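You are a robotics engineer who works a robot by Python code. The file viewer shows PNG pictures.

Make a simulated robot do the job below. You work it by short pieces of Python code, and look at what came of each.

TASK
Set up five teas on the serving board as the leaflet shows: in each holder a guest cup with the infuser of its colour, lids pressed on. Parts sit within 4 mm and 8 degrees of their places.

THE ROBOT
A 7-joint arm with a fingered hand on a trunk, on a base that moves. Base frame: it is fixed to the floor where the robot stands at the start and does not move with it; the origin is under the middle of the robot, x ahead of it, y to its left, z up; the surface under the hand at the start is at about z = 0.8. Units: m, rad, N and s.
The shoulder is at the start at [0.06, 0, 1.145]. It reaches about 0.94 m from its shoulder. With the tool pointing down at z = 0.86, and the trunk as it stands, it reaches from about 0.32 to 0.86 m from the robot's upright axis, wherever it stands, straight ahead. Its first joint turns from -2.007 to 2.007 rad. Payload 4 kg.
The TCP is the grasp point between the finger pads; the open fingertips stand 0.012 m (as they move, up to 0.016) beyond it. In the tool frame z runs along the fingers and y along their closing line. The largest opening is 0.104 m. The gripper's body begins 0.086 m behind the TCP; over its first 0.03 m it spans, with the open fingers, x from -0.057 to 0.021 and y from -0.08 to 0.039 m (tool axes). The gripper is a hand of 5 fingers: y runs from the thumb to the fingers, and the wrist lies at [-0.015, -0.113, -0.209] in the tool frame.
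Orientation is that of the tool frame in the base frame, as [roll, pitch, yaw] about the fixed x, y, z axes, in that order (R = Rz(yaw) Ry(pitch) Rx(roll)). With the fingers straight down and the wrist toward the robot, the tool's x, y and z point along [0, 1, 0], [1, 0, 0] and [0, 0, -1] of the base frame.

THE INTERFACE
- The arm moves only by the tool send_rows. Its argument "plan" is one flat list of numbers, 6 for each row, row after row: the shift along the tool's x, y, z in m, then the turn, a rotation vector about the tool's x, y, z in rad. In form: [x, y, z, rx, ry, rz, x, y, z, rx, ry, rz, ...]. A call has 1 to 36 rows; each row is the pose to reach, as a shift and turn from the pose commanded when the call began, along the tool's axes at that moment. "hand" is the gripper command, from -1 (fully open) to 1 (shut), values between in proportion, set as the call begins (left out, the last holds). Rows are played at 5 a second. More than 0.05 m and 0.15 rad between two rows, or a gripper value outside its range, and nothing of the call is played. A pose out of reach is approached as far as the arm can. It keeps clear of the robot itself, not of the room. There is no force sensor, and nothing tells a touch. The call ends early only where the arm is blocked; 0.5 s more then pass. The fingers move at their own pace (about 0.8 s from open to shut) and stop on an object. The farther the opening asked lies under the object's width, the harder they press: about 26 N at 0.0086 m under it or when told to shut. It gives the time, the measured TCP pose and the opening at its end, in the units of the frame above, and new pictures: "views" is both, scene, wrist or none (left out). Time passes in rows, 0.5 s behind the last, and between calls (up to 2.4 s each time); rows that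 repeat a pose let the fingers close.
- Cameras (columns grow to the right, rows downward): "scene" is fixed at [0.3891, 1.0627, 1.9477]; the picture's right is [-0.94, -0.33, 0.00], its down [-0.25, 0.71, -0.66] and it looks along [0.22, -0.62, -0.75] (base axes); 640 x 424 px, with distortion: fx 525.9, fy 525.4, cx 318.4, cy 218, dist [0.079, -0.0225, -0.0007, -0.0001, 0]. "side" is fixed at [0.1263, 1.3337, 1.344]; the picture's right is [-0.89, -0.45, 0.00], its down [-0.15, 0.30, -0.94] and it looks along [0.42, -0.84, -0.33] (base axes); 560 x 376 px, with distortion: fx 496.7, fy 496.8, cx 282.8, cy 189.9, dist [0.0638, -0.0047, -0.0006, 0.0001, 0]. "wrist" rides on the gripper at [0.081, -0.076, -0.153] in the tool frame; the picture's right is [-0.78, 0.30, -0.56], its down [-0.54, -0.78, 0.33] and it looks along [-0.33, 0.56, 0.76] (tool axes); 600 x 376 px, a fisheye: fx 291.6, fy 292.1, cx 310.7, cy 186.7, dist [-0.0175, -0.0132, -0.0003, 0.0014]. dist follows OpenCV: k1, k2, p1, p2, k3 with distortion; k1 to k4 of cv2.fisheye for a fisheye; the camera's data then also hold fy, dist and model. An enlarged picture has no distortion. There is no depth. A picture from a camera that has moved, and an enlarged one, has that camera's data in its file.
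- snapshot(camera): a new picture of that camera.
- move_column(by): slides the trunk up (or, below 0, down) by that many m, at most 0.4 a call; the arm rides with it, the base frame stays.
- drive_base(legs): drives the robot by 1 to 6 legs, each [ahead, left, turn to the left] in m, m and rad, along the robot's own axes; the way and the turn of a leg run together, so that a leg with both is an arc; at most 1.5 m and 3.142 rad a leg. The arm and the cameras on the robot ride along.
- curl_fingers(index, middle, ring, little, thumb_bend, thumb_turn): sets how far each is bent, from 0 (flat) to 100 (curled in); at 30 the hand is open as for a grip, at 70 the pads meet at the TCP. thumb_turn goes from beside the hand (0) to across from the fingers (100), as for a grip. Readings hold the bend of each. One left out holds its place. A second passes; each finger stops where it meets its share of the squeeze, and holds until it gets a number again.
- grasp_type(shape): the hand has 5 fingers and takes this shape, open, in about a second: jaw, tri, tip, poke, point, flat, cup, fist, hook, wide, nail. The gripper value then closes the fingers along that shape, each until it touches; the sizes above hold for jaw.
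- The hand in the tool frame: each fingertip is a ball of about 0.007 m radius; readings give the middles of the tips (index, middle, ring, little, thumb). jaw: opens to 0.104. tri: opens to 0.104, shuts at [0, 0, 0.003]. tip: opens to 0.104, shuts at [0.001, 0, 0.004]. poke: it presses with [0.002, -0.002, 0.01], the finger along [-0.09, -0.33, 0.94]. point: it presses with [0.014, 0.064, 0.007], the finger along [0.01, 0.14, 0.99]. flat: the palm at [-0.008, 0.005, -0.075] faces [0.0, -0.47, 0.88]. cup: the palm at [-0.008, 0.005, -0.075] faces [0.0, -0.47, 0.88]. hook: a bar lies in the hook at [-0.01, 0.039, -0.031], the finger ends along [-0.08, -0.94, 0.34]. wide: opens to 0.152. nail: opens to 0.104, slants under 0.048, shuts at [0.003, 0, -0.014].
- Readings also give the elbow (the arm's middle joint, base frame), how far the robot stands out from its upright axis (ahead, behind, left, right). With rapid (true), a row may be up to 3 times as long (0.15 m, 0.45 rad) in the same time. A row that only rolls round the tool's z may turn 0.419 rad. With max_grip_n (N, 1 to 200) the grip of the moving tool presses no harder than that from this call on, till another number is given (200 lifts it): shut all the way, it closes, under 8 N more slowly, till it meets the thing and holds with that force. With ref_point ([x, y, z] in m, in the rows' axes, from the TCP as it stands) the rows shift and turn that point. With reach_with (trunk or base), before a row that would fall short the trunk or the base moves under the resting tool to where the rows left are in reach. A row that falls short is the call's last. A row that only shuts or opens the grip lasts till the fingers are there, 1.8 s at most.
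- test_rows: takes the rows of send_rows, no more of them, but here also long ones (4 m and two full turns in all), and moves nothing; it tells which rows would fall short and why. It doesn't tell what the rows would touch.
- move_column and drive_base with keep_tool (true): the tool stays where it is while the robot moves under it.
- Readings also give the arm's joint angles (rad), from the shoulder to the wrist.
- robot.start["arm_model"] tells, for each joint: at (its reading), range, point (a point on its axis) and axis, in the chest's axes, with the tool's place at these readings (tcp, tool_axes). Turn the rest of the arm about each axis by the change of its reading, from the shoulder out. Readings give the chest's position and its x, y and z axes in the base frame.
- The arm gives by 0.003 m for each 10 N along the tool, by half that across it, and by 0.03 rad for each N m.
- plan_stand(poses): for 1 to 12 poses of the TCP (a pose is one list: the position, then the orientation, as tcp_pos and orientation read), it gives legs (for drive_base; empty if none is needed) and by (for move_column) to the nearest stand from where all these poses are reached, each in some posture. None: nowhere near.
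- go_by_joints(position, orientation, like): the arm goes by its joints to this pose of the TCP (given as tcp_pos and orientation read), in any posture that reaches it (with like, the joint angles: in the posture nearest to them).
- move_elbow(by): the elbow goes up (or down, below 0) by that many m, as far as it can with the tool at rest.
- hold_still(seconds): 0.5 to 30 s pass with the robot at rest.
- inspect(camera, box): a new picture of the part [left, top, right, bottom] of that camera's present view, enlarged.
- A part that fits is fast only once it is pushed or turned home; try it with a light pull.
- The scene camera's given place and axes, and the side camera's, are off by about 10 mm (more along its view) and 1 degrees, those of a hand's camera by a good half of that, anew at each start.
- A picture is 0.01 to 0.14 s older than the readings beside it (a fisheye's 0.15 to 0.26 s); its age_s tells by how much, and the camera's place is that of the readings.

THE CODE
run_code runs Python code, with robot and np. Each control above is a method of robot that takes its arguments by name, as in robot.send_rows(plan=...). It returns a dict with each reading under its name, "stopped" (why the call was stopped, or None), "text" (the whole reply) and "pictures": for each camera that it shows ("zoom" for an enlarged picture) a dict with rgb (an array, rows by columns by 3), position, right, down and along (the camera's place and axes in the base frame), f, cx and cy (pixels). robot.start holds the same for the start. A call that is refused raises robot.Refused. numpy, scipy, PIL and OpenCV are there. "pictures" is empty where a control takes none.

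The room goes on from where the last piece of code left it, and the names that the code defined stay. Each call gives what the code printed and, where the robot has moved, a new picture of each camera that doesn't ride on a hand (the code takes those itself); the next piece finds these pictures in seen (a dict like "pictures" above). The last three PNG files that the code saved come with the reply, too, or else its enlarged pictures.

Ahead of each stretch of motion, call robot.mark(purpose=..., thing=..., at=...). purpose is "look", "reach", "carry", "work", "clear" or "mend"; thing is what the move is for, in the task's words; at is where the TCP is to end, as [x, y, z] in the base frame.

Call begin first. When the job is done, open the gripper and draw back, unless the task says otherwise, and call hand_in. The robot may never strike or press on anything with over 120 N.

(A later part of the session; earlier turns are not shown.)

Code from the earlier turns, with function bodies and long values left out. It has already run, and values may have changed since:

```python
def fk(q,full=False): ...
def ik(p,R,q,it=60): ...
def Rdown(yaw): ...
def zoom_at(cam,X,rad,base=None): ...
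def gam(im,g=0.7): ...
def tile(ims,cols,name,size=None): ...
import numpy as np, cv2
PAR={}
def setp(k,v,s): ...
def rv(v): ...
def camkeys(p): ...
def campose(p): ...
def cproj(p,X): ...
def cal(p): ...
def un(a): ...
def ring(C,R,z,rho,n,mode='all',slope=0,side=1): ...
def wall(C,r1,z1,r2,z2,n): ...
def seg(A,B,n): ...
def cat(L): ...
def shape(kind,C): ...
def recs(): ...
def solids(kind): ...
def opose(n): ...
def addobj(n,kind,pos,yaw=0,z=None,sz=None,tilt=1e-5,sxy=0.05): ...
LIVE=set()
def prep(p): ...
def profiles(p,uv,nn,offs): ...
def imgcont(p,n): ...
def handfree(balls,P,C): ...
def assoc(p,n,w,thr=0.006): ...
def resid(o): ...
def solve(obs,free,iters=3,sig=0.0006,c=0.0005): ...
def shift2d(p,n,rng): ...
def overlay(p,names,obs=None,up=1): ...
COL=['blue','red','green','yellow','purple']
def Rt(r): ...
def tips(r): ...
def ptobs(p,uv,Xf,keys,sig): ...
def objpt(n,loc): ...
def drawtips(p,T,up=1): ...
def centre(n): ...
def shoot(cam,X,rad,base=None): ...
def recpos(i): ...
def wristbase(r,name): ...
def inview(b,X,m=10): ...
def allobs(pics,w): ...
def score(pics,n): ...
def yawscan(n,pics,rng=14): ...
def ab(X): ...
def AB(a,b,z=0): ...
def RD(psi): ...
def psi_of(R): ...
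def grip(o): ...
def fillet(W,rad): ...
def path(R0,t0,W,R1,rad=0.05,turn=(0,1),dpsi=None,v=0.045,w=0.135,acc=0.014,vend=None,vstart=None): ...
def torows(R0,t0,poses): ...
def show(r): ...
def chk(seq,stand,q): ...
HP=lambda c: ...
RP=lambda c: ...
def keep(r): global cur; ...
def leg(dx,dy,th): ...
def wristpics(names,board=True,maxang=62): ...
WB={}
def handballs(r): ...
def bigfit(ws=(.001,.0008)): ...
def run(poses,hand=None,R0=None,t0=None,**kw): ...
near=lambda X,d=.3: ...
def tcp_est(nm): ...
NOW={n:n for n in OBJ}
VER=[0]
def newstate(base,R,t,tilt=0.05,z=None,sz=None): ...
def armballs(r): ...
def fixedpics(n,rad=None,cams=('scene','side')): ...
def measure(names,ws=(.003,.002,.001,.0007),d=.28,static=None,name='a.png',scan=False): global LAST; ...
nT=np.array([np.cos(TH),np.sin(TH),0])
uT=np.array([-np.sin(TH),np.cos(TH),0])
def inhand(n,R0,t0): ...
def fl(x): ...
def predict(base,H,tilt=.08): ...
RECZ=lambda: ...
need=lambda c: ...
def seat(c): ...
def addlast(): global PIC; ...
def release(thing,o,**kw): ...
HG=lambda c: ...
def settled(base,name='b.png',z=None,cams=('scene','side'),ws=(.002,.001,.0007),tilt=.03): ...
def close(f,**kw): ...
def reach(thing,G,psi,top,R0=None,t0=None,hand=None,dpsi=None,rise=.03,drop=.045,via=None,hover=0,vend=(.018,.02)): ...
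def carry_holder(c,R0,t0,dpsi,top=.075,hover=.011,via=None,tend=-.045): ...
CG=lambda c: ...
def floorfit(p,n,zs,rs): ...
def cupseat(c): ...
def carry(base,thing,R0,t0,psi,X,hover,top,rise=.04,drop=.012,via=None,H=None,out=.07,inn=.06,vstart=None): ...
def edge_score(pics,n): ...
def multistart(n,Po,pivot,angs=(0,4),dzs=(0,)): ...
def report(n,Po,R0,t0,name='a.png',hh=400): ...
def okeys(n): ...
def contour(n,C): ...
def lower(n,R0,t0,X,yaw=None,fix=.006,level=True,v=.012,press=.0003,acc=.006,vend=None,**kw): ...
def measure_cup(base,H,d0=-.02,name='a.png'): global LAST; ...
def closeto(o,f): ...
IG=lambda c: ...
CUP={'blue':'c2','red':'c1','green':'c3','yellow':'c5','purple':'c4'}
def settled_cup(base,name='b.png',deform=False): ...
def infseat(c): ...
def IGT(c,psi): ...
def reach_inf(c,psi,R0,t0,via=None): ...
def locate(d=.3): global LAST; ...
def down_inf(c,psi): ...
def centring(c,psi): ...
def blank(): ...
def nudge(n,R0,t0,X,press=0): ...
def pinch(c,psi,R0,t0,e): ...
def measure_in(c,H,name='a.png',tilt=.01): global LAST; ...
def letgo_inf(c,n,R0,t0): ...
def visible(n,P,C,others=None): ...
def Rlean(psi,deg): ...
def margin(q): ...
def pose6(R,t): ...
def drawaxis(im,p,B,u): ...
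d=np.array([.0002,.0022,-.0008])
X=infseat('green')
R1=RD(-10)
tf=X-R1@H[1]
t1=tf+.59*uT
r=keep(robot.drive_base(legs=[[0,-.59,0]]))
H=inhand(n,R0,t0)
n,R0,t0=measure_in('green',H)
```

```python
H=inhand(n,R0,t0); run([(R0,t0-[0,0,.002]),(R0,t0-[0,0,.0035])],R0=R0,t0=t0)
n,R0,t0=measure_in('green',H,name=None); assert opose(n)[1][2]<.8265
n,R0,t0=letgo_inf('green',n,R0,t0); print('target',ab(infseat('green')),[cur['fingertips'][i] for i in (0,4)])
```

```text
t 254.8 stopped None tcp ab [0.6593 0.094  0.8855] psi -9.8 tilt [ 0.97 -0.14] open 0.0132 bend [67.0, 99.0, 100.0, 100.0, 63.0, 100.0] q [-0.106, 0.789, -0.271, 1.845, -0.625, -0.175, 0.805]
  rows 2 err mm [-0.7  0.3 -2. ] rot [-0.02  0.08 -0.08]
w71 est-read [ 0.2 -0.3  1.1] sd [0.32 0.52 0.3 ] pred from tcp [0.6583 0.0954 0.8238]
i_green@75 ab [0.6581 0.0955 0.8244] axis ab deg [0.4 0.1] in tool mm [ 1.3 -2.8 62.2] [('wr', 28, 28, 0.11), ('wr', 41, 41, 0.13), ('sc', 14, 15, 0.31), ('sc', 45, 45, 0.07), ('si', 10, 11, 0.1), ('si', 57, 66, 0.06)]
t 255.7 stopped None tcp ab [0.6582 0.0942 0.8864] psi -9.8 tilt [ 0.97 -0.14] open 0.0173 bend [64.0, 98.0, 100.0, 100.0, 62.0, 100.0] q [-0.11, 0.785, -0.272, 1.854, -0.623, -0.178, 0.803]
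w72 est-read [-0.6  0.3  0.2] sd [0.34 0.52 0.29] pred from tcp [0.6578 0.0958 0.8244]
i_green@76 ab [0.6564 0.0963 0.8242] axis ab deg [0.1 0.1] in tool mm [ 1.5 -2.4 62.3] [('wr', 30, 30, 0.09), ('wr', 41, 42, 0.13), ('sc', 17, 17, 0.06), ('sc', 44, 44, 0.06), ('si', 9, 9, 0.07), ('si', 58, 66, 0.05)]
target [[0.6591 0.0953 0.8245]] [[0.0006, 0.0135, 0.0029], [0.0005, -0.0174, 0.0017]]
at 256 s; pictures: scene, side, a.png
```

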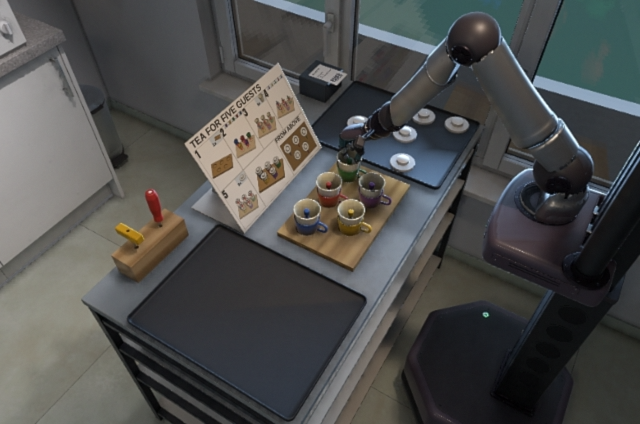

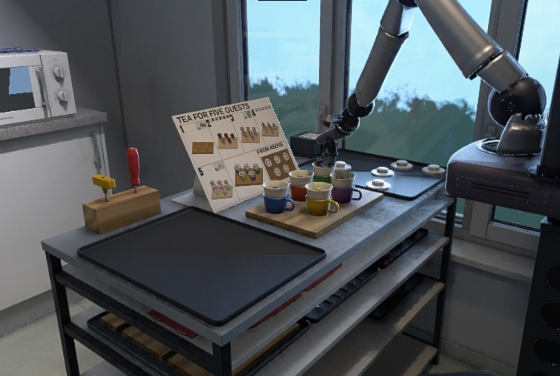

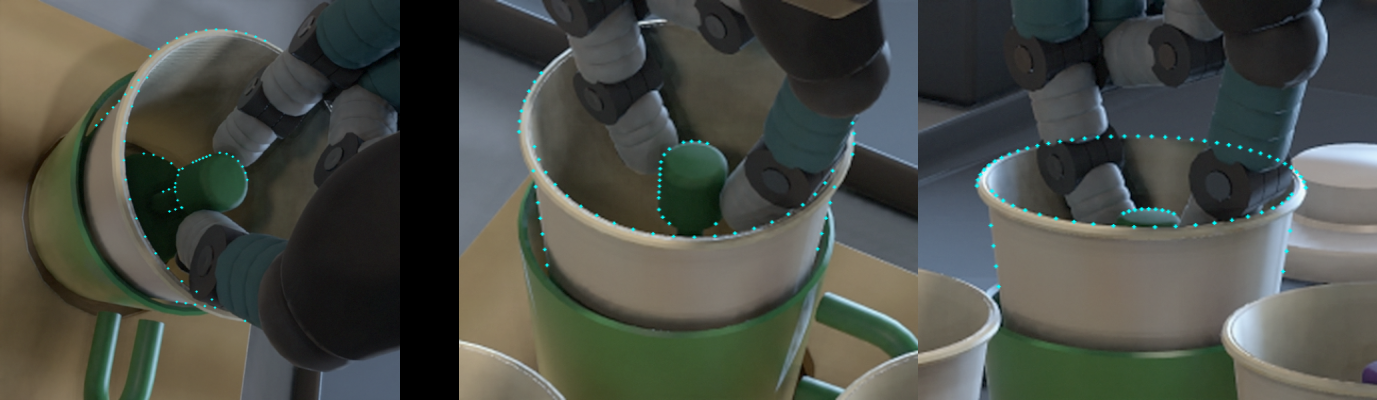

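```python
X=infseat('green'); X+=.0003*nT; robot.mark(purpose='mend',thing='green infuser',at=fl(t0+X-opose(n)[1]))
H=inhand(n,R0,t0); close(5)
n,R0,t0=measure_in('green',H,name=None); H=inhand(n,R0,t0); d=X-opose(n)[1]; d[2]=0; print(ab(d))
run([(R0,t0+[0,0,.002]),(R0,t0+d*.6+[0,0,.0025]),(R0,t0+d+[0,0,.002]),(R0,t0+d+[0,0,.0008])],R0=R0,t0=t0)
n,R0,t0=measure_in('green',H); print('target',ab(X))
```

```text
t 257.0 stopped None tcp ab [0.6582 0.0942 0.8864] psi -9.8 tilt [ 0.97 -0.14] open 0.0104 bend [66.0, 97.0, 98.0, 99.0, 65.0, 100.0] q [-0.108, 0.785, -0.272, 1.854, -0.623, -0.178, 0.803]
  tips [[0.0005, 0.0115, 0.0044], [-0.0083, -0.0036, -0.053], [0.0001, -0.0134, 0.0034]]
w73 est-read [-0.9  0.1  0.2] sd [0.33 0.5  0.28] pred from tcp [0.6562 0.096  0.8243]
i_green@77 ab [0.6568 0.0967 0.8243] axis ab deg [0.1 0.1] in tool mm [ 2.2 -2.  62.3] [('wr', 31, 31, 0.09), ('wr', 44, 44, 0.2), ('sc', 14, 14, 0.09), ('sc', 45, 46, 0.2), ('si', 10, 10, 0.04), ('si', 57, 66, 0.21)]
[[ 0.0027 -0.0013  0.    ]]
t 258.2 stopped None tcp ab [0.6599 0.0928 0.888 ] psi -9.8 tilt [ 1.01 -0.04] open 0.0112 bend [66.0, 99.0, 100.0, 100.0, 64.0, 100.0] q [-0.098, 0.785, -0.26, 1.843, -0.63, -0.168, 0.805]
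  rows 4 err mm [-0.   0.   0.6] rot [ 0.15 -0.03 -0.01]
w74 est-read [-0.1  0.2  0.5] sd [0.35 0.53 0.29] pred from tcp [0.6593 0.0956 0.8262]
i_green@78 ab [0.6586 0.0954 0.8255] axis ab deg [0.6 0.1] in tool mm [ 1.9 -2.6 63. ] [('wr', 34, 34, 0.2), ('wr', 44, 44, 0.12), ('sc', 20, 20, 0.15), ('sc', 46, 47, 0.23), ('si', 11, 11, 0.06), ('si', 60, 66, 0.19)]
target [[0.6594 0.0953 0.8245]]
at 258 s; pictures: scene, side, a.png
```

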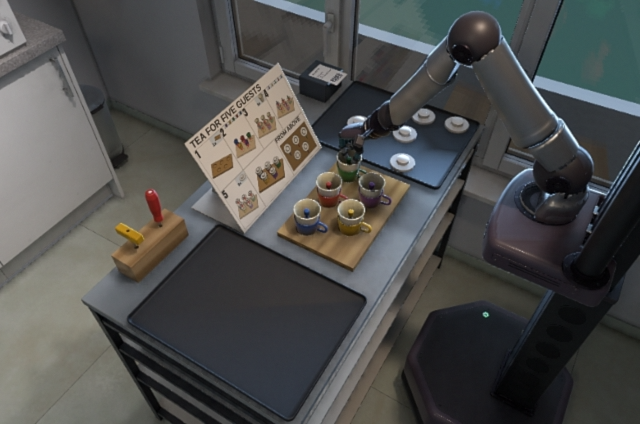

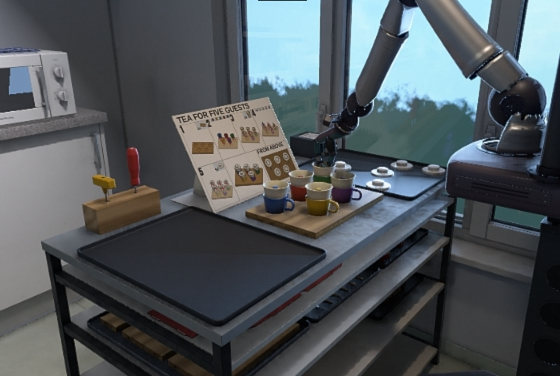

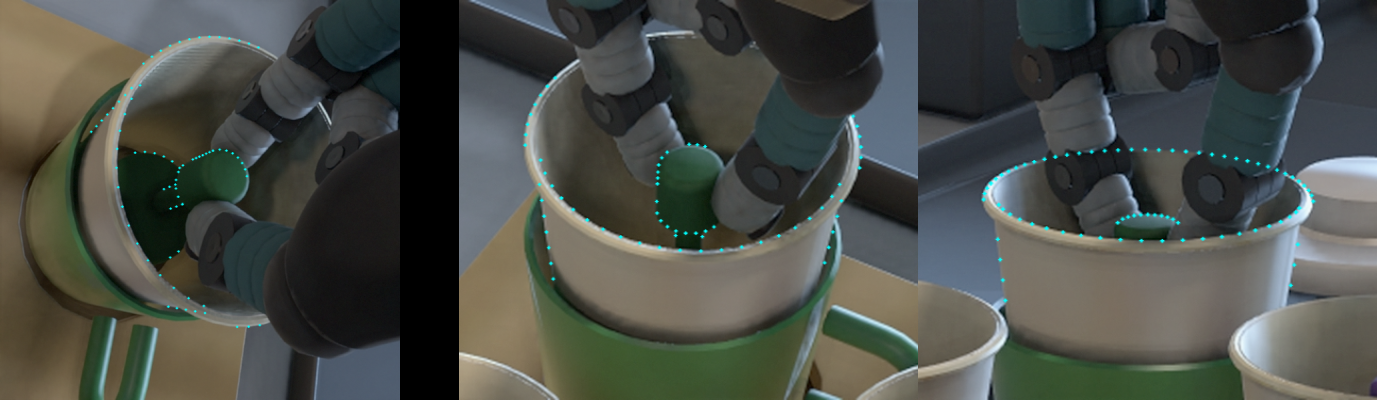

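```python
H=inhand(n,R0,t0); release('green infuser',.0185)
n,R0,t0=measure_in('green',H); print('target',ab(X),[cur['fingertips'][i] for i in (0,4)])
```

```text
t 259.6 stopped None tcp ab [0.66   0.0929 0.888 ] psi -9.8 tilt [ 0.97 -0.14] open 0.0179 bend [62.0, 94.0, 96.0, 98.0, 62.0, 100.0] q [-0.098, 0.785, -0.262, 1.843, -0.63, -0.169, 0.805]
w75 est-read [-0.2  0.3 -0.5] sd [0.31 0.5  0.29] pred from tcp [0.6586 0.0956 0.8244]
i_green@79 ab [0.6586 0.0952 0.8243] axis ab deg [ 0.3 -0. ] in tool mm [ 1.6 -2.6 63.1] [('wr', 34, 34, 0.1), ('wr', 44, 44, 0.28), ('sc', 26, 26, 0.06), ('sc', 46, 46, 0.44), ('si', 11, 11, 0.06), ('si', 57, 66, 0.31)]
target [[0.6594 0.0953 0.8245]] [[0.0003, 0.0164, 0.0035], [0.0, -0.0172, 0.0038]]
at 260 s; pictures: scene, side, a.png
```

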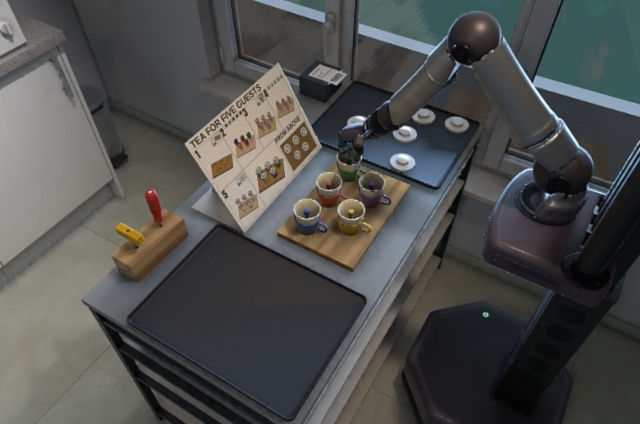

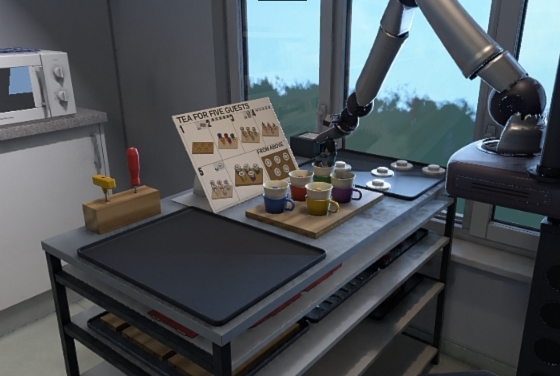

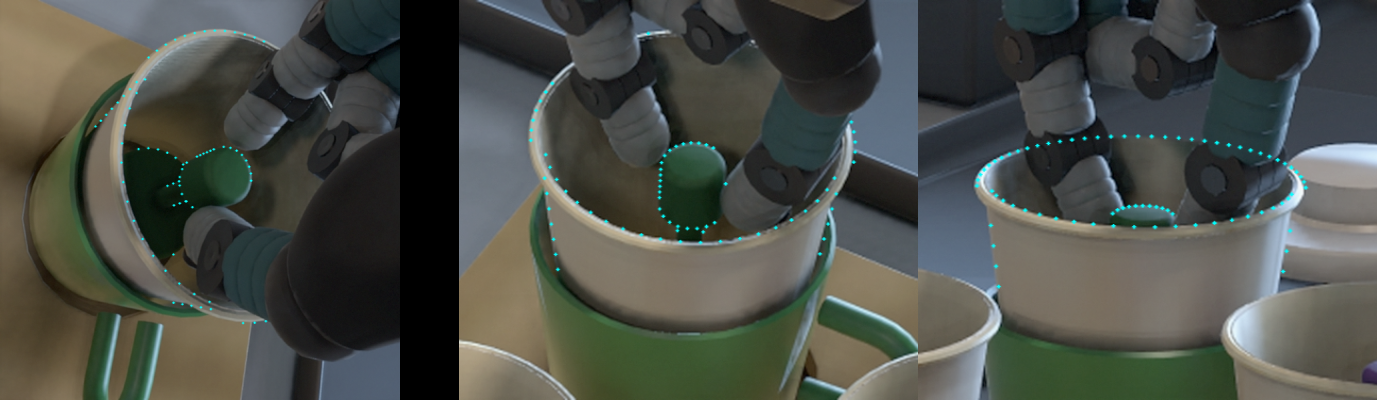

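```python
LG=lambda l:opose(NOW[l])[1]+[0,0,.0200]
G=LG('l1'); robot.mark(purpose='reach',thing='lid',at=fl(G)); t1=G+[0,0,.04]
ps=path(R0,t0,[[t0[0],t0[1],.94],[t1[0],t1[1],.94],t1],RD(-15),rad=[(.025,.05),(.06,.06)],turn=(.035,-.01),vstart=(.008,.014))
run(ps,R0=R0,t0=t0); keep(robot.grasp_type(shape='tri'))
def check_inf(c):
    R,t=opose(NOW['i_'+c]); t[2]=.8244; n=newstate('i_'+c,np.eye(3),t,tilt=.002,sz=.0002); X=t+[0,0,.06]; Po=[shoot('scene',X,.045),shoot('side',X+[0,0,.01],.045)]
    for p in Po: p['objs']=[n]; p['hand']=armballs(cur)
    for w in (.003,.002,.001,.0007):
        O=allobs(Po,w)
        if O: solve(O,[n],2,c=w/3)
    for p in Po: p['objs']=[n,NOW[CUP[c]]]
    return Po
ims=[]
for c in COL:
    settled_cup(CUP[c],None); Po=check_inf(c); ims+=[overlay(p,p['objs']) for p in Po]
    f=lambda m:(ab(opose(NOW[m])[1]-seat(c))[0,:2]*1e3).round(1)
    print('   ',c,'holder',f('h_'+c),'cup',f(CUP[c]),'infuser',f('i_'+c))
tile(ims[0::2]+ims[1::2],5,'a.png',(360,240))
```

```text
t 262.5 stopped None tcp ab [ 0.5484 -0.0523  0.8647] psi -14.8 tilt [0.02 0.37] open 0.0178 bend [62.0, 93.0, 95.0, 96.0, 62.0, 100.0] q [0.354, 0.754, -0.201, 2.039, -0.75, -0.386, 0.604]
  rows 11 err mm [ 1.1 -0.8 -1.6] rot [ 0.37 -0.02  0.16]
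t 263.4 stopped None tcp ab [ 0.5479 -0.0519  0.8651] psi -14.8 tilt [0.02 0.37] open 0.0937 bend [31.0, 34.0, 95.0, 96.0, 35.0, 98.0] q [0.353, 0.752, -0.202, 2.042, -0.75, -0.386, 0.602]
c2@80 ab [0.6569 0.3337 0.8203] axis ab deg [ 0.1 -0. ] in tool mm [400.4   6.8  47.2] [('sc', 71, 71, 0.04), ('si', 68, 68, 0.06)]
    blue holder [-0.2  0.4] cup [-1.6 -0.7] infuser [ 0.4 -0.8]
c1@82 ab [0.6594 0.2138 0.8203] axis ab deg [ 0.1 -0. ] in tool mm [285.1  39.9  46.4] [('sc', 72, 73, 0.07), ('si', 67, 68, 0.04)]
    red holder [-0.3  0.2] cup [ 0.9 -1. ] infuser [0.9 0.8]
c3@84 ab [0.66   0.0955 0.8202] axis ab deg [ 0. -0.] in tool mm [170.9  70.7  45.7] [('sc', 71, 71, 0.04), ('si', 66, 66, 0.05)]
    green holder [1.9 0.3] cup [1.4 0.4] infuser [0.4 0.2]
c5@86 ab [0.5552 0.2742 0.8203] axis ab deg [ 0. -0.] in tool mm [316.9 -76.3  46.9] [('sc', 71, 72, 0.04), ('si', 70, 70, 0.04)]
    yellow holder [ 0.3 -0.4] cup [-0.8 -0.3] infuser [-0.4  0.1]
c4@88 ab [0.5553 0.1537 0.8202] axis ab deg [ 0. -0.] in tool mm [200.4 -45.4  46.2] [('sc', 73, 73, 0.07), ('si', 69, 69, 0.04)]
    purple holder [-0.7  0.3] cup [-0.7 -1.2] infuser [-1.5 -0.4]
at 269 s; pictures: scene, side, a.png
```

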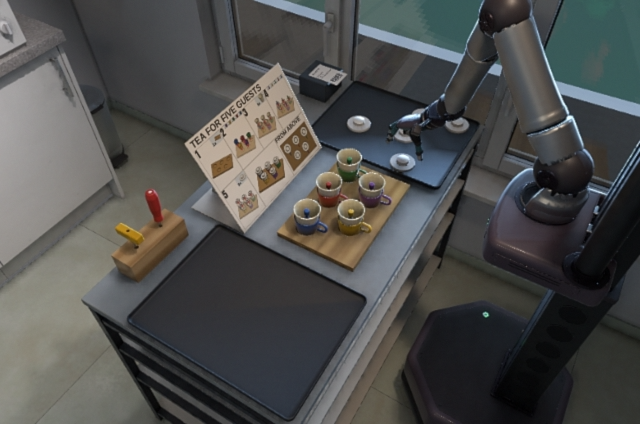

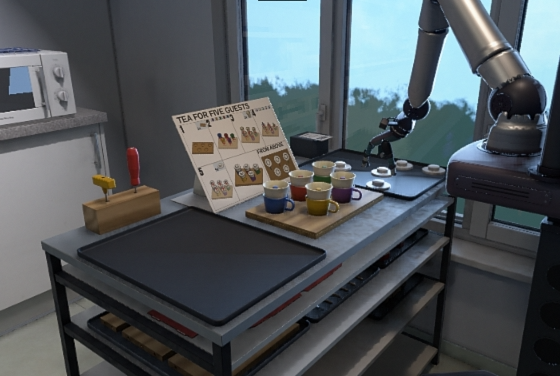

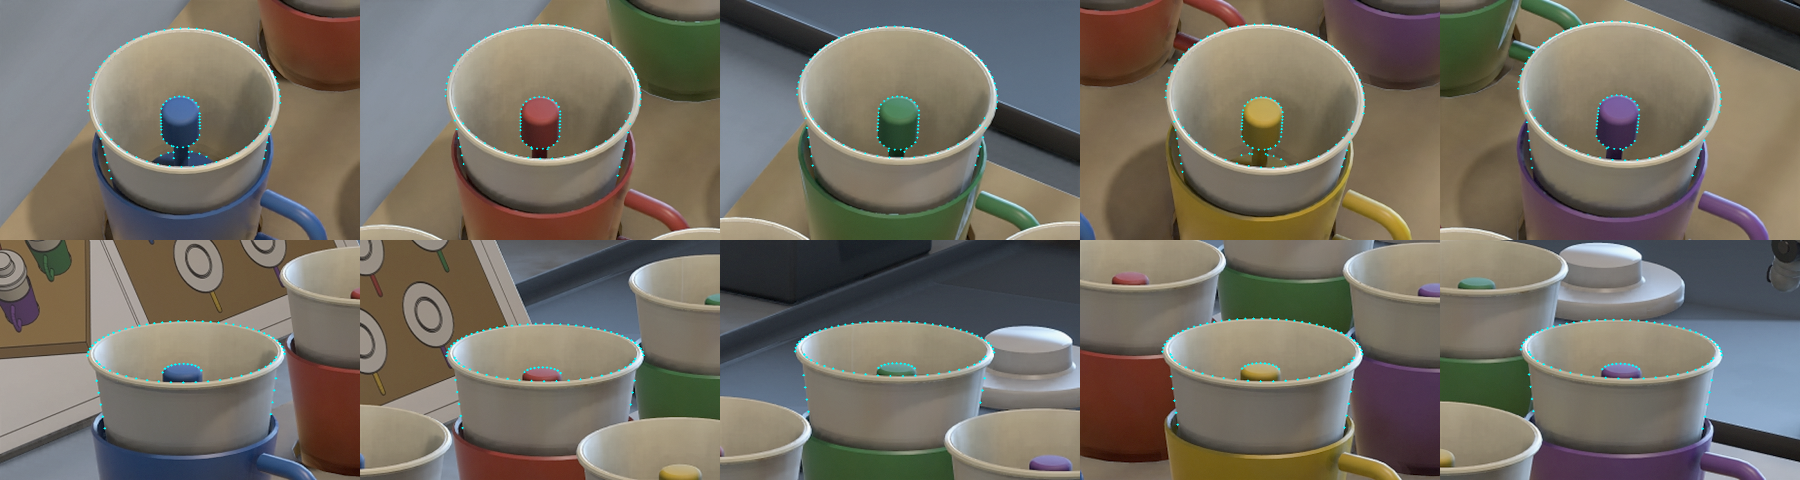

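```python
LG=lambda l:opose(NOW[l])[1]+[0,0,.0208]
R0,t0=locate(); G=LG('l1')+RD(-15)[:,1]*.0005
run(path(R0,t0,[G+[0,0,.02],G],RD(-15),rad=.01,v=.014,acc=.006,vend=(.005,.004)),hand=grip(.056),R0=R0,t0=t0)
R0,t0=locate(); print('off',(R0.T@(G-t0)*1e3).round(1))
T=np.array(cur['fingertips'])@R0.T+t0; P3=[shoot('side',t0,.05),shoot('scene',t0,.05),shoot('wrist',t0,.06,WB[LAST['nm']][0])]
tile([drawtips(p,T[[0,1,4]]) for p in P3],3,'a.png')
```

```text
w76 tcp est [ 0.5477 -0.0506  0.8661] est-read mm [0.1 1.4 1. ] [('l1', 86, 0.06), ('l2', 19, 0.05), ('c3@84', 74, 0.1), ('h_green@21', 87, 0.26), ('c4@88', 44, 0.08), ('h_purple@23', 72, 0.3), ('l4', 98, 0.07), ('board', 53, 0.13), ('board', 84, 0.17)]
t 274.3 stopped None tcp ab [ 0.5487 -0.0529  0.8281] psi -15.3 tilt [ 0.03 -0.14] open 0.0563 bend [49.0, 49.0, 95.0, 96.0, 48.0, 100.0] q [0.302, 0.88, -0.253, 2.011, -0.628, -0.478, 0.532]
  rows 6 err mm [ 0.9 -1.1  1. ] rot [-0.14 -0.03 -0.3 ]
w77 tcp est [ 0.5488 -0.0521  0.8278] est-read mm [ 0.2  0.7 -0.3] [('l1', 52, 0.05), ('c3@84', 55, 0.12), ('h_green@21', 82, 0.19), ('l4', 89, 0.07), ('board', 55, 0.14), ('board', 84, 0.16)]
off [-0.2 -1.2  0.7]
at 274 s; pictures: scene, side, a.png
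```

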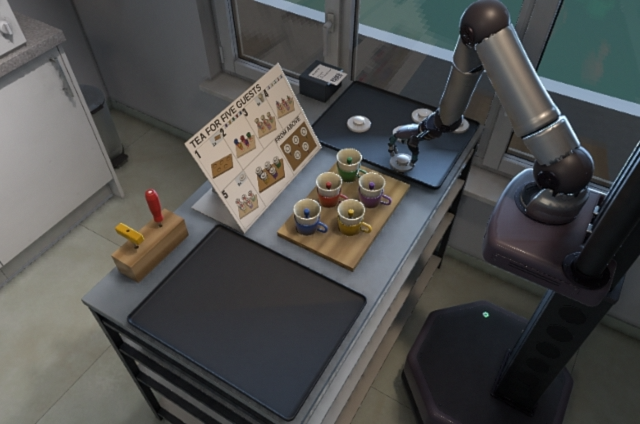

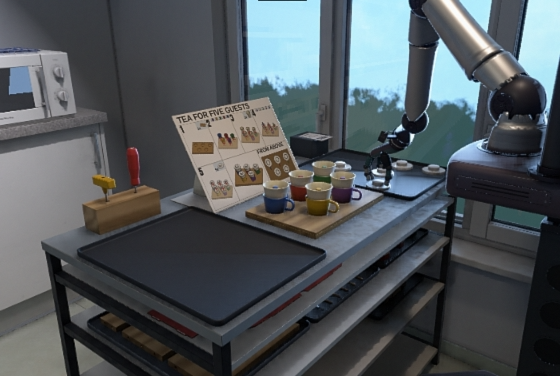

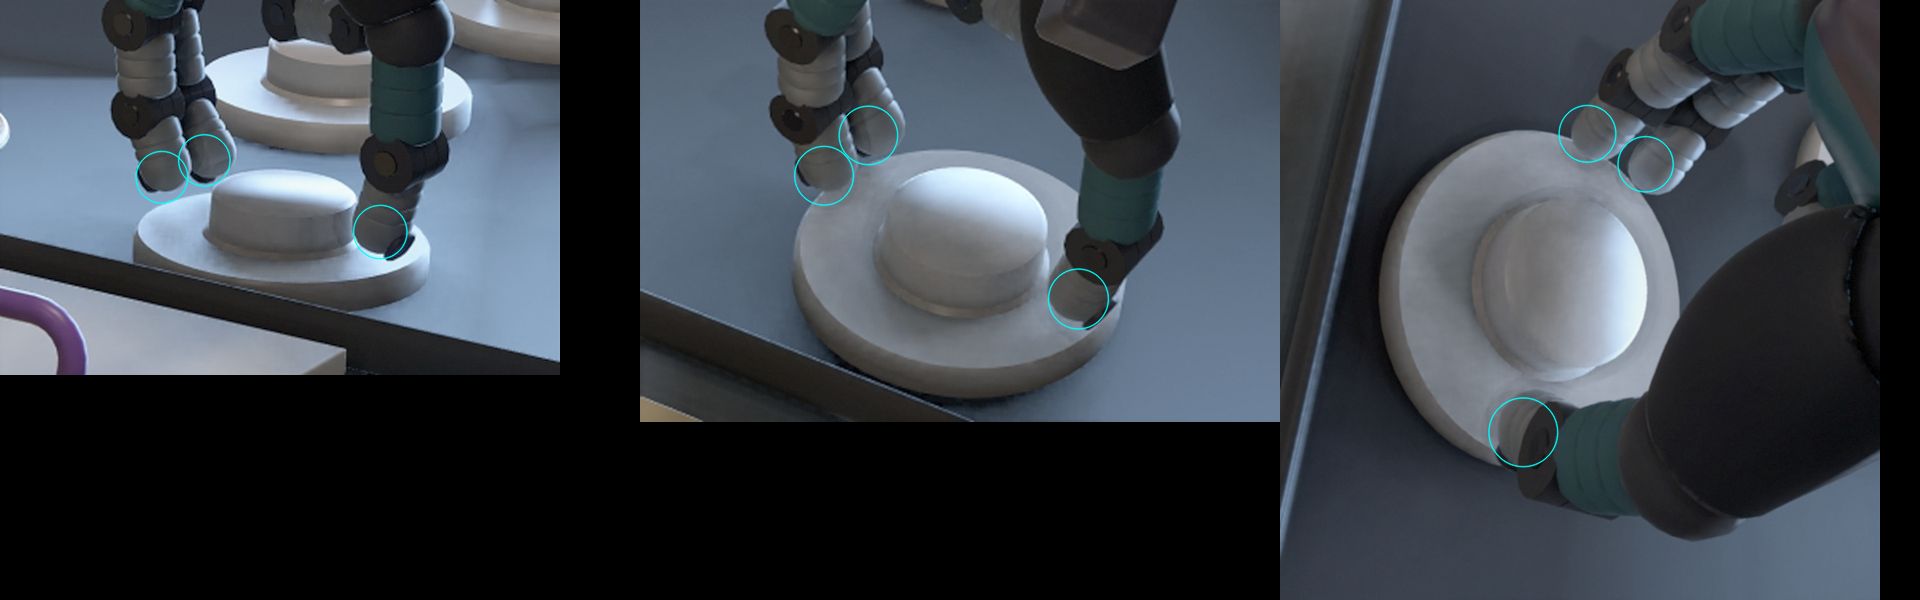

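```python
d=np.array([0,-.0005,.0022]); run([(R0,t0+R0@d)],R0=R0,t0=t0); close(8)
n=newstate('l1',*opose('l1'),tilt=.05); R0,t0=measure([n]); print(ab(opose('l1')[1]))
```

```text
t 275.2 stopped None tcp ab [ 0.5475 -0.0533  0.8253] psi -15.4 tilt [ 0.13 -0.2 ] open 0.0564 bend [49.0, 49.0, 95.0, 96.0, 48.0, 100.0] q [0.3, 0.89, -0.257, 2.011, -0.62, -0.487, 0.527]
  rows 1 err mm [-1.1 -1.2 -0.3] rot [-0.07 -0.05 -0.19]
t 277.2 stopped None tcp ab [ 0.5474 -0.053   0.8254] psi -15.3 tilt [ 0.05 -0.22] open 0.0312 bend [58.0, 59.0, 99.0, 100.0, 57.0, 100.0] q [0.302, 0.888, -0.257, 2.011, -0.621, -0.487, 0.529]
  tips [[0.0097, 0.0212, 0.0043], [-0.0095, 0.0219, 0.0043], [0.0, -0.0262, 0.0024]]
w78 pose corr [ 0.     -0.001   0.0009 -0.0001 -0.0002 -0.0022] tcp est-read mm [ 0.2  0.8 -0.7]
l1@90 ab [ 0.5468 -0.0513  0.8061] yaw 12.1 axis ab deg [0.  0.2] in tool mm [ 0.8 -0.9 18.5] sd [0.11 0.23 0.19] [('wr', 52, 53, 0.06), ('sc', 59, 60, 0.06), ('si', 43, 60, 0.12)]
[[ 0.5471 -0.0518  0.8063]]
at 277 s; pictures: scene, side, a.png
```

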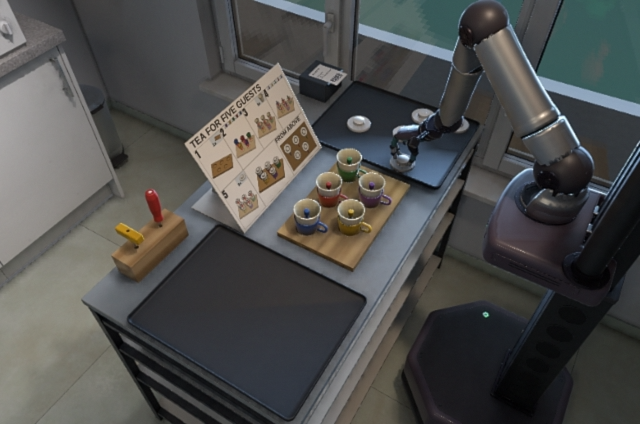

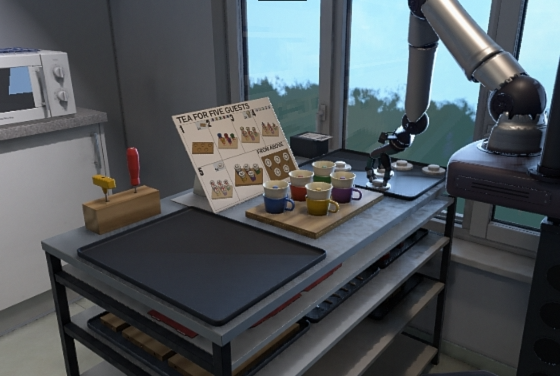

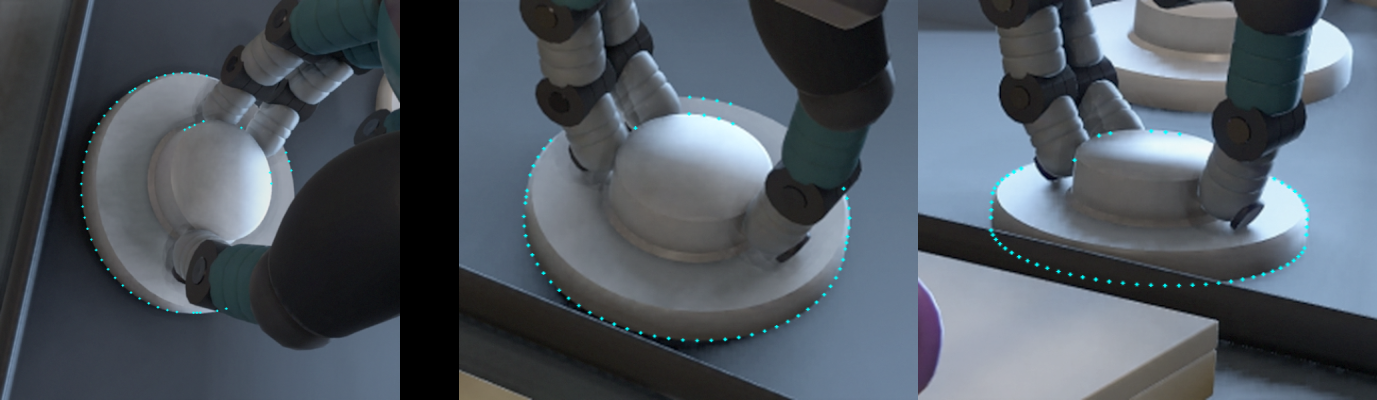

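```python
RIM=lambda c:opose(NOW[CUP[c]])[1]+[0,0,PAR['s_cup'][2]]
def carry_lid(l,c,R0,t0,psi,top=.928,H=None,out=.08):
    X=RIM(c)-[0,0,.006]; return carry(l,'lid',R0,t0,psi,X,.0125,top,rise=.025,drop=.002,inn=.04,out=out,H=H,vstart=(.01,.004))
H=carry_lid('l1','blue',R0,t0,5)
n=predict('l1',H,tilt=.08); R0,t0=measure([n],ws=(.004,.003,.002,.001,.0007)); print('rim',ab(RIM('blue')),PAR['s_cup'],PAR['s_lid'])
```

```text
t 280.8 stopped None tcp ab [0.6582 0.3329 0.9241] psi 5.0 tilt [0.21 0.03] open 0.0299 bend [58.0, 61.0, 100.0, 100.0, 57.0, 100.0] q [-0.572, 0.744, -0.267, 1.742, -0.44, 0.059, 0.777]
  rows 15 err mm [ 0.3 -0.2  0.7] rot [ 0.03 -0.21  0.04]
w79 pose corr [-0.001   0.0007  0.      0.0009 -0.     -0.001 ] tcp est-read mm [-1.4 -0.5  0.4]
l1@91 ab [0.6558 0.3337 0.9055] yaw 32.4 axis ab deg [0.5 3.2] in tool mm [ 1.7 -1.1 18.9] sd [0.12 0.18 0.17] [('wr', 49, 51, 0.1), ('sc', 56, 60, 0.15), ('si', 60, 60, 0.06)]
rim [[0.6569 0.3337 0.8984]] [0.0354 0.0015 0.0781 0.0351 0.0244] [0.039  0.0081 0.019  0.0208]
at 281 s; pictures: scene, side, a.png
```

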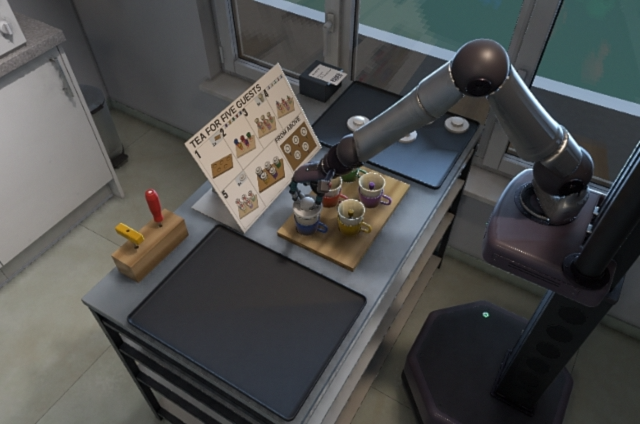

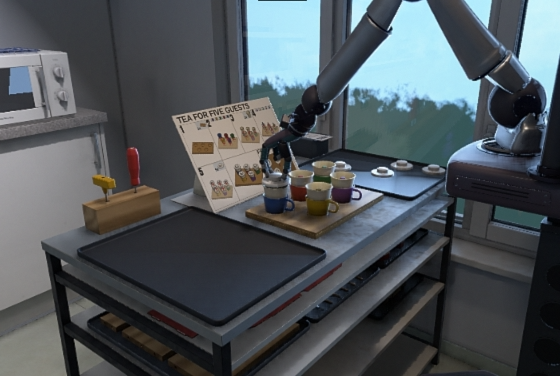

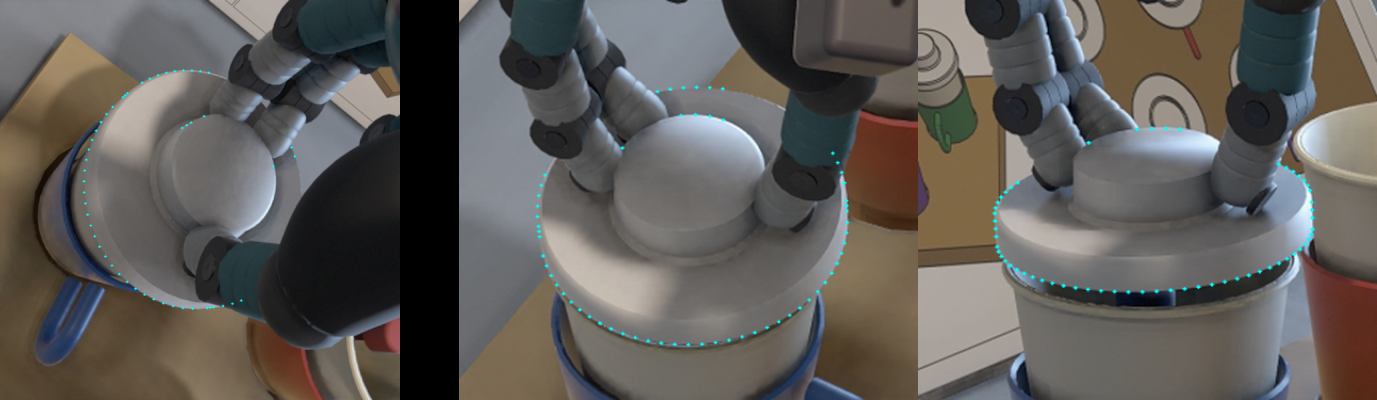

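```python
def adjust(n,R0,t0,X,rows=3):
    R,t=opose(n); w=np.cross(R[:,2],[0,0,1]); ps=[]
    for k in range(1,rows+1):
        f=min(1,k/(rows-1)); g=k/rows; dR=rv(w*f); d=np.array(X)-t; ps.append((dR@R0,t+d*[f,f,g]+dR@(t0-t)))
    return run(ps,R0=R0,t0=t0)
def lidstate(l,c,H,name='a.png'):
    n=predict(l,H,tilt=.08); R0,t0=measure([n],ws=(.003,.002,.001,.0007),name=name); R,t=opose(n)
    print('  lid - rim mm',(ab(t-RIM(c))[0]*1e3).round(1)); return n,R0,t0
H=inhand(n,R0,t0); adjust(n,R0,t0,RIM('blue')+[0,0,.002]); n,R0,t0=lidstate('l1','blue',H)
```

```text
t 281.8 stopped None tcp ab [0.6581 0.3307 0.919 ] psi 4.8 tilt [1.1  2.98] open 0.0299 bend [58.0, 61.0, 100.0, 100.0, 57.0, 100.0] q [-0.504, 0.747, -0.211, 1.756, -0.438, 0.003, 0.766]
  rows 3 err mm [ 0.1 -0.3 -0.2] rot [-0.05  0.31 -0.16]
w80 pose corr [-0.0004 -0.0006 -0.0002  0.0008 -0.0015 -0.001 ] tcp est-read mm [ 0.2 -0.3  0.7]
l1@92 ab [0.6577 0.3333 0.9   ] yaw 32.2 axis ab deg [ 0.4 -0.2] in tool mm [ 1.8 -0.7 19.8] sd [0.13 0.18 0.19] [('wr', 50, 51, 0.22), ('sc', 59, 59, 0.12), ('si', 57, 58, 0.13)]
  lid - rim mm [ 0.8 -0.4  1.6]
at 282 s; pictures: scene, side, a.png
```

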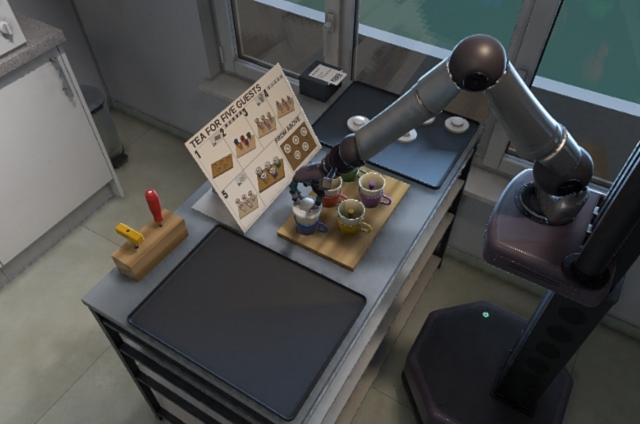

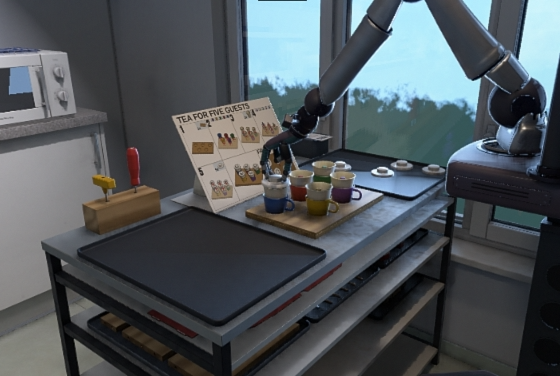

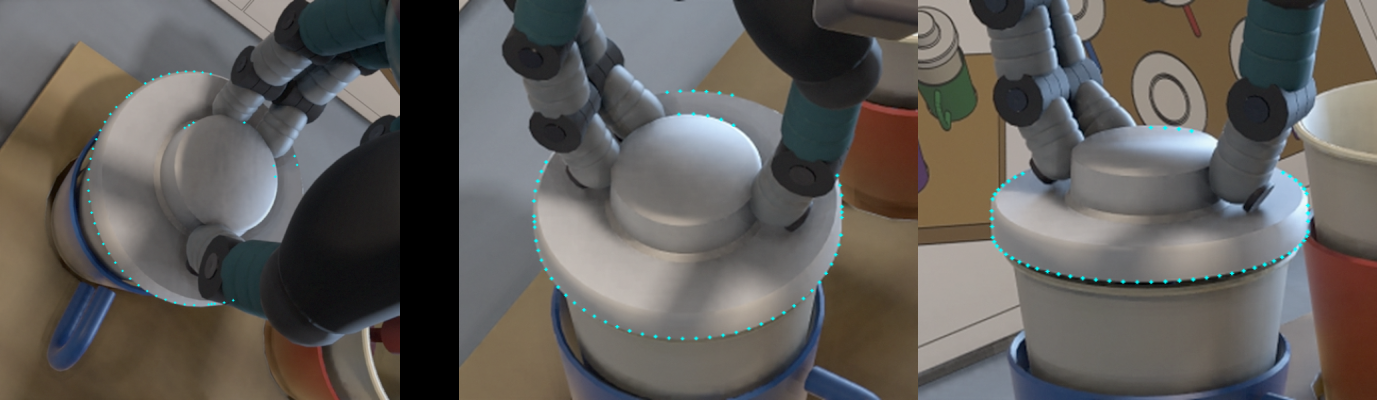

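```python
robot.mark(purpose='work',thing='lid',at=fl(t0-[0,0,.0085]))
H=inhand(n,R0,t0); d=RIM('blue')-opose(n)[1]; d[2]=0; z0=t0[2]
run([(R0,t0+d*.7-[0,0,z]) for z in (.0005,.002,.0035,.005,.0065,.0075)],R0=R0,t0=t0); zc=z0-.0075
n,R0,t0=lidstate('l1','blue',H); print('cmd z',zc,'tcp z',t0[2],[cur['fingertips'][i] for i in (0,1,4)])
```

```text
t 283.5 stopped None tcp ab [0.6597 0.3308 0.9117] psi 4.9 tilt [1.16 3.03] open 0.0294 bend [58.0, 61.0, 100.0, 100.0, 57.0, 100.0] q [-0.517, 0.766, -0.225, 1.752, -0.431, -0.014, 0.77]
  rows 6 err mm [ 1.8 -0.3 -0.5] rot [ 0.09 -0.11 -0.04]
w81 pose corr [ 0.     -0.0001  0.      0.0001 -0.0011 -0.0005] tcp est-read mm [-0.7  0.8 -0.3]
l1@93 ab [0.6575 0.3349 0.893 ] yaw 32.2 axis ab deg [ 0.2 -0.2] in tool mm [ 2.5 -1.2 18.5] sd [0.11 0.16 0.16] [('wr', 51, 53, 0.05), ('sc', 57, 59, 0.06), ('si', 61, 61, 0.07)]
  lid - rim mm [ 0.6  1.2 -5.3]
cmd z 0.9122155616572069 tcp z 0.9113522176152622 [[0.0097, 0.0212, 0.0043], [-0.0091, 0.0195, 0.0024], [0.0009, -0.0246, 0.0027]]
at 284 s; pictures: scene, side, a.png
```

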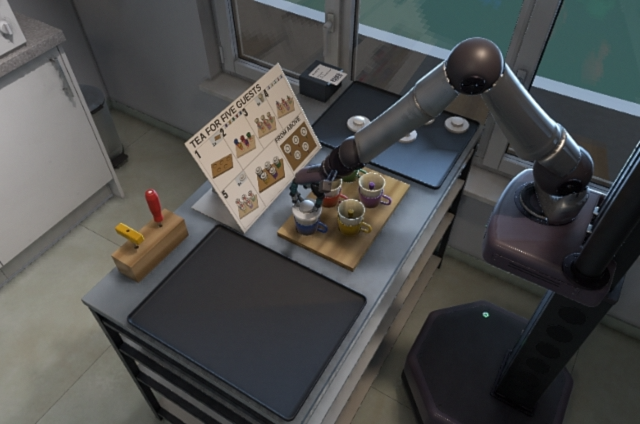

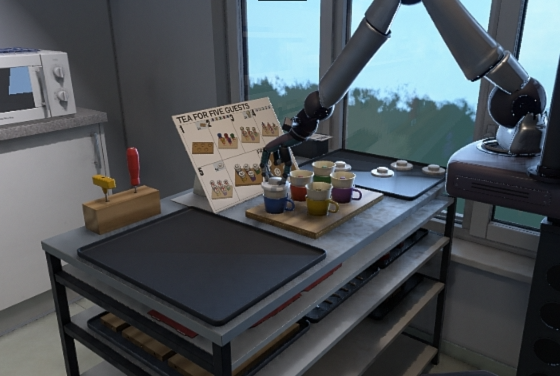

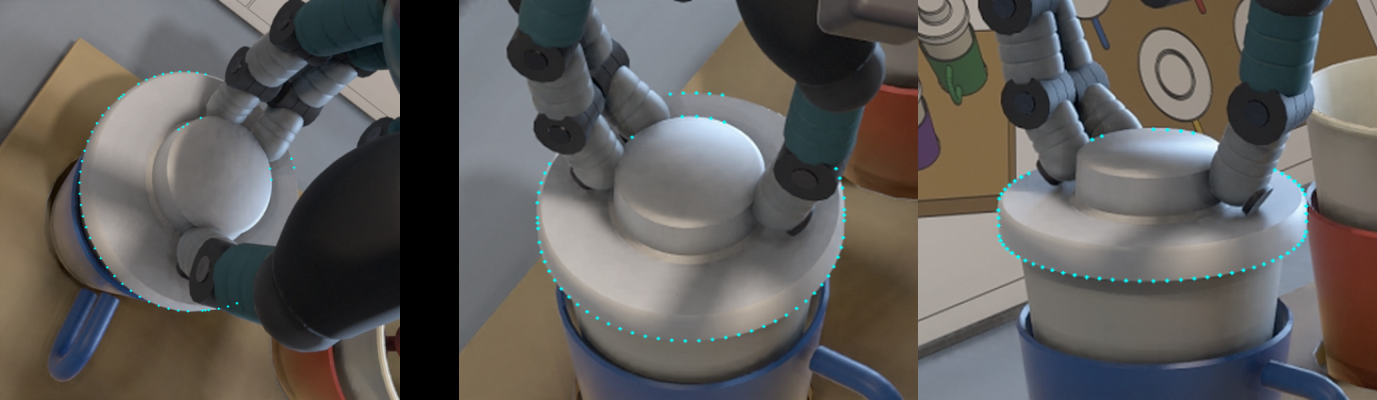

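```python
H=inhand(n,R0,t0)
run([(R0,t0-[0,0,z]) for z in (.0015,.003,.004)],R0=R0,t0=t0); zc-=.004
n,R0,t0=lidstate('l1','blue',H); print('cmd z',zc,'tcp z',t0[2],[cur['fingertips'][i] for i in (0,1,4)])
```

```text
t 284.3 stopped None tcp ab [0.6598 0.331  0.9109] psi 4.9 tilt [1.23 3.08] open 0.0296 bend [58.0, 60.0, 100.0, 100.0, 57.0, 100.0] q [-0.518, 0.771, -0.229, 1.752, -0.428, -0.019, 0.77]
  rows 3 err mm [ 0.8 -0.7  3.5] rot [-0.01 -0.1  -0.11]
w82 pose corr [-0.0002  0.0006 -0.0017  0.0027 -0.0011 -0.0016] tcp est-read mm [-1.1  0.6 -0.7]
l1@94 ab [0.6577 0.3344 0.8917] yaw 32.1 axis ab deg [ 0.2 -0.5] in tool mm [ 2.1 -0.9 18.6] sd [0.12 0.17 0.17] [('wr', 50, 51, 0.11), ('sc', 57, 61, 0.09), ('si', 59, 60, 0.06)]
  lid - rim mm [ 0.7  0.7 -6.7]
cmd z 0.9082155616572068 tcp z 0.9101930251440293 [[0.0097, 0.0212, 0.0043], [-0.009, 0.0193, 0.0041], [-0.0002, -0.0253, 0.003]]
at 284 s; pictures: scene, side, a.png
```

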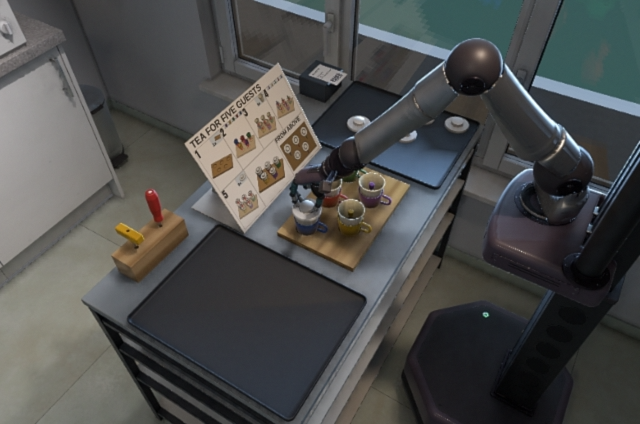

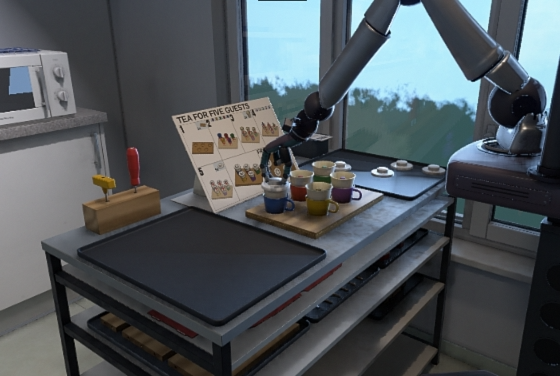

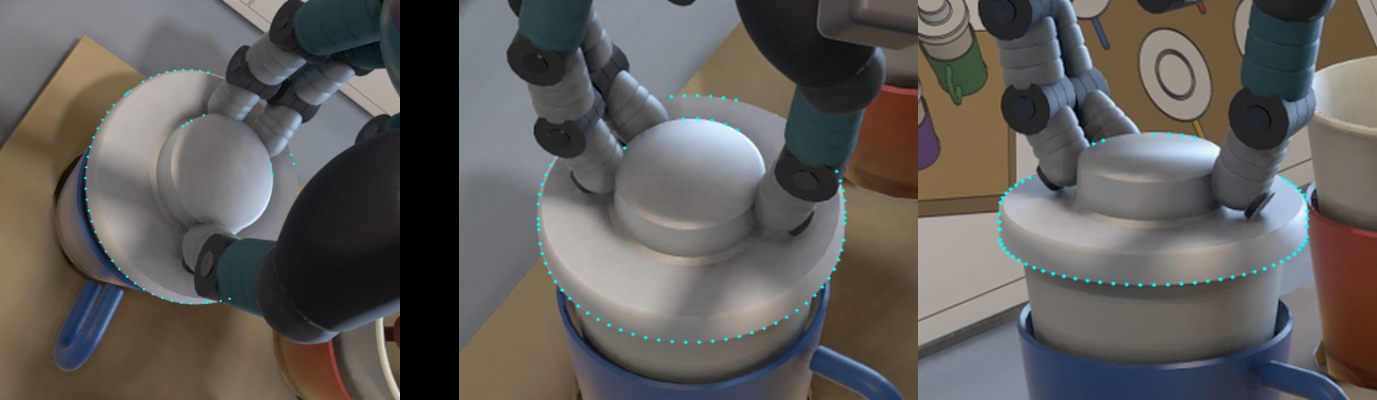

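```python
def cupz(c,name=None):
    """height of a lidded cup, from the width of its tapered wall"""
    old=NOW[CUP[c]]; R,t=opose(old); Po=[shoot(cam,t+[0,0,.062],.045) for cam in ('scene','side')]; res=[]
    VER[0]+=1; m='tmp@%d'%VER[0]; addobj(m,'cup',t,0,tilt=1e-5); W=[]
    for p in Po:
        Rc,C=campose(p); live=[x for x in LIVE if x!=old]; zs=np.arange(.050,.0705,.001); sl=(PAR['s_cup'][3]-PAR['s_cup'][4])/PAR['s_cup'][2]
        P,T,ok=wall(C-t,PAR['s_cup'][4]+sl*.040,.040,PAR['s_cup'][4]+sl*.070,.070,30); P=P+t
        ok=ok&visible(m,P,C,live)&handfree(armballs(cur),P,C); uv=cproj(p,P); e=un((P-t)*[1,1,0]); dn=(cproj(p,P+1e-4*e)-uv)/1e-4; tt=un(cproj(p,P+1e-4*T)-uv); nn=np.c_[tt[:,1],-tt[:,0]]; nn*=np.sign((nn*dn).sum(1))[:,None]; sc=(nn*dn).sum(1)
        offs=np.arange(-14,14.1,.5); G=np.linalg.norm(np.gradient(profiles(p,uv,nn,offs),.5,axis=1),axis=2); sd=[]
        for sel in (np.arange(60)<30,np.arange(60)>=30):
            k=sel&ok
            if k.sum()<4: sd.append(np.nan); continue
            g=G[k].mean(0); j=np.clip(g.argmax(),1,len(offs)-2); o=offs[j]+.25*(g[j-1]-g[j+1])/min(g[j-1]-2*g[j]+g[j+1],-1e-9); sd.append(o/sc[k].mean()*1e3)
        W.append((p['cam'],np.round(sd,2),'rise mm',round(-np.mean(sd)/sl,1)))
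    print('  cup wall',W)
    if name: tile([gam(p['rgb']) for p in Po],2,name)
    return Po
A=cupz('blue')
H=inhand(n,R0,t0); run([(R0,t0+[0,0,z]) for z in (.002,.004,.0055,.007)],R0=R0,t0=t0); zc+=.007
n,R0,t0=lidstate('l1','blue',H,None); B=cupz('blue'); tile([gam(p['rgb']) for p in A+B],2,'a.png')
```

```text
cup wall [('scene', array([nan, 2.7]), 'rise mm', np.float64(nan)), ('side', array([-1.04,  1.02]), 'rise mm', np.float64(0.1))]
t 285.4 stopped None tcp ab [0.6582 0.3331 0.9125] psi 4.8 tilt [1.1  2.98] open 0.0305 bend [59.0, 61.0, 100.0, 100.0, 57.0, 100.0] q [-0.518, 0.761, -0.225, 1.754, -0.428, -0.009, 0.768]
  rows 4 err mm [-0.   1.8 -4.7] rot [ 0.   -0.04 -0.04]
w83 pose corr [-0.0013  0.0011  0.0009  0.0015  0.0017 -0.0013] tcp est-read mm [-0.6 -0.9  0. ]
l1@96 ab [0.6569 0.3362 0.8948] yaw 32.0 axis ab deg [ 0.1 -2.2] in tool mm [ 3.2 -0.7 17.9] sd [0.14 0.2  0.18] [('wr', 36, 51, 0.45), ('sc', 57, 57, 0.1), ('si', 59, 60, 0.05)]
  lid - rim mm [-0.   2.5 -3.5]
  cup wall [('scene', array([ nan, 1.81]), 'rise mm', np.float64(nan)), ('side', array([-2.15,  1.7 ]), 'rise mm', np.float64(1.7))]
at 285 s; pictures: scene, side, a.png
```

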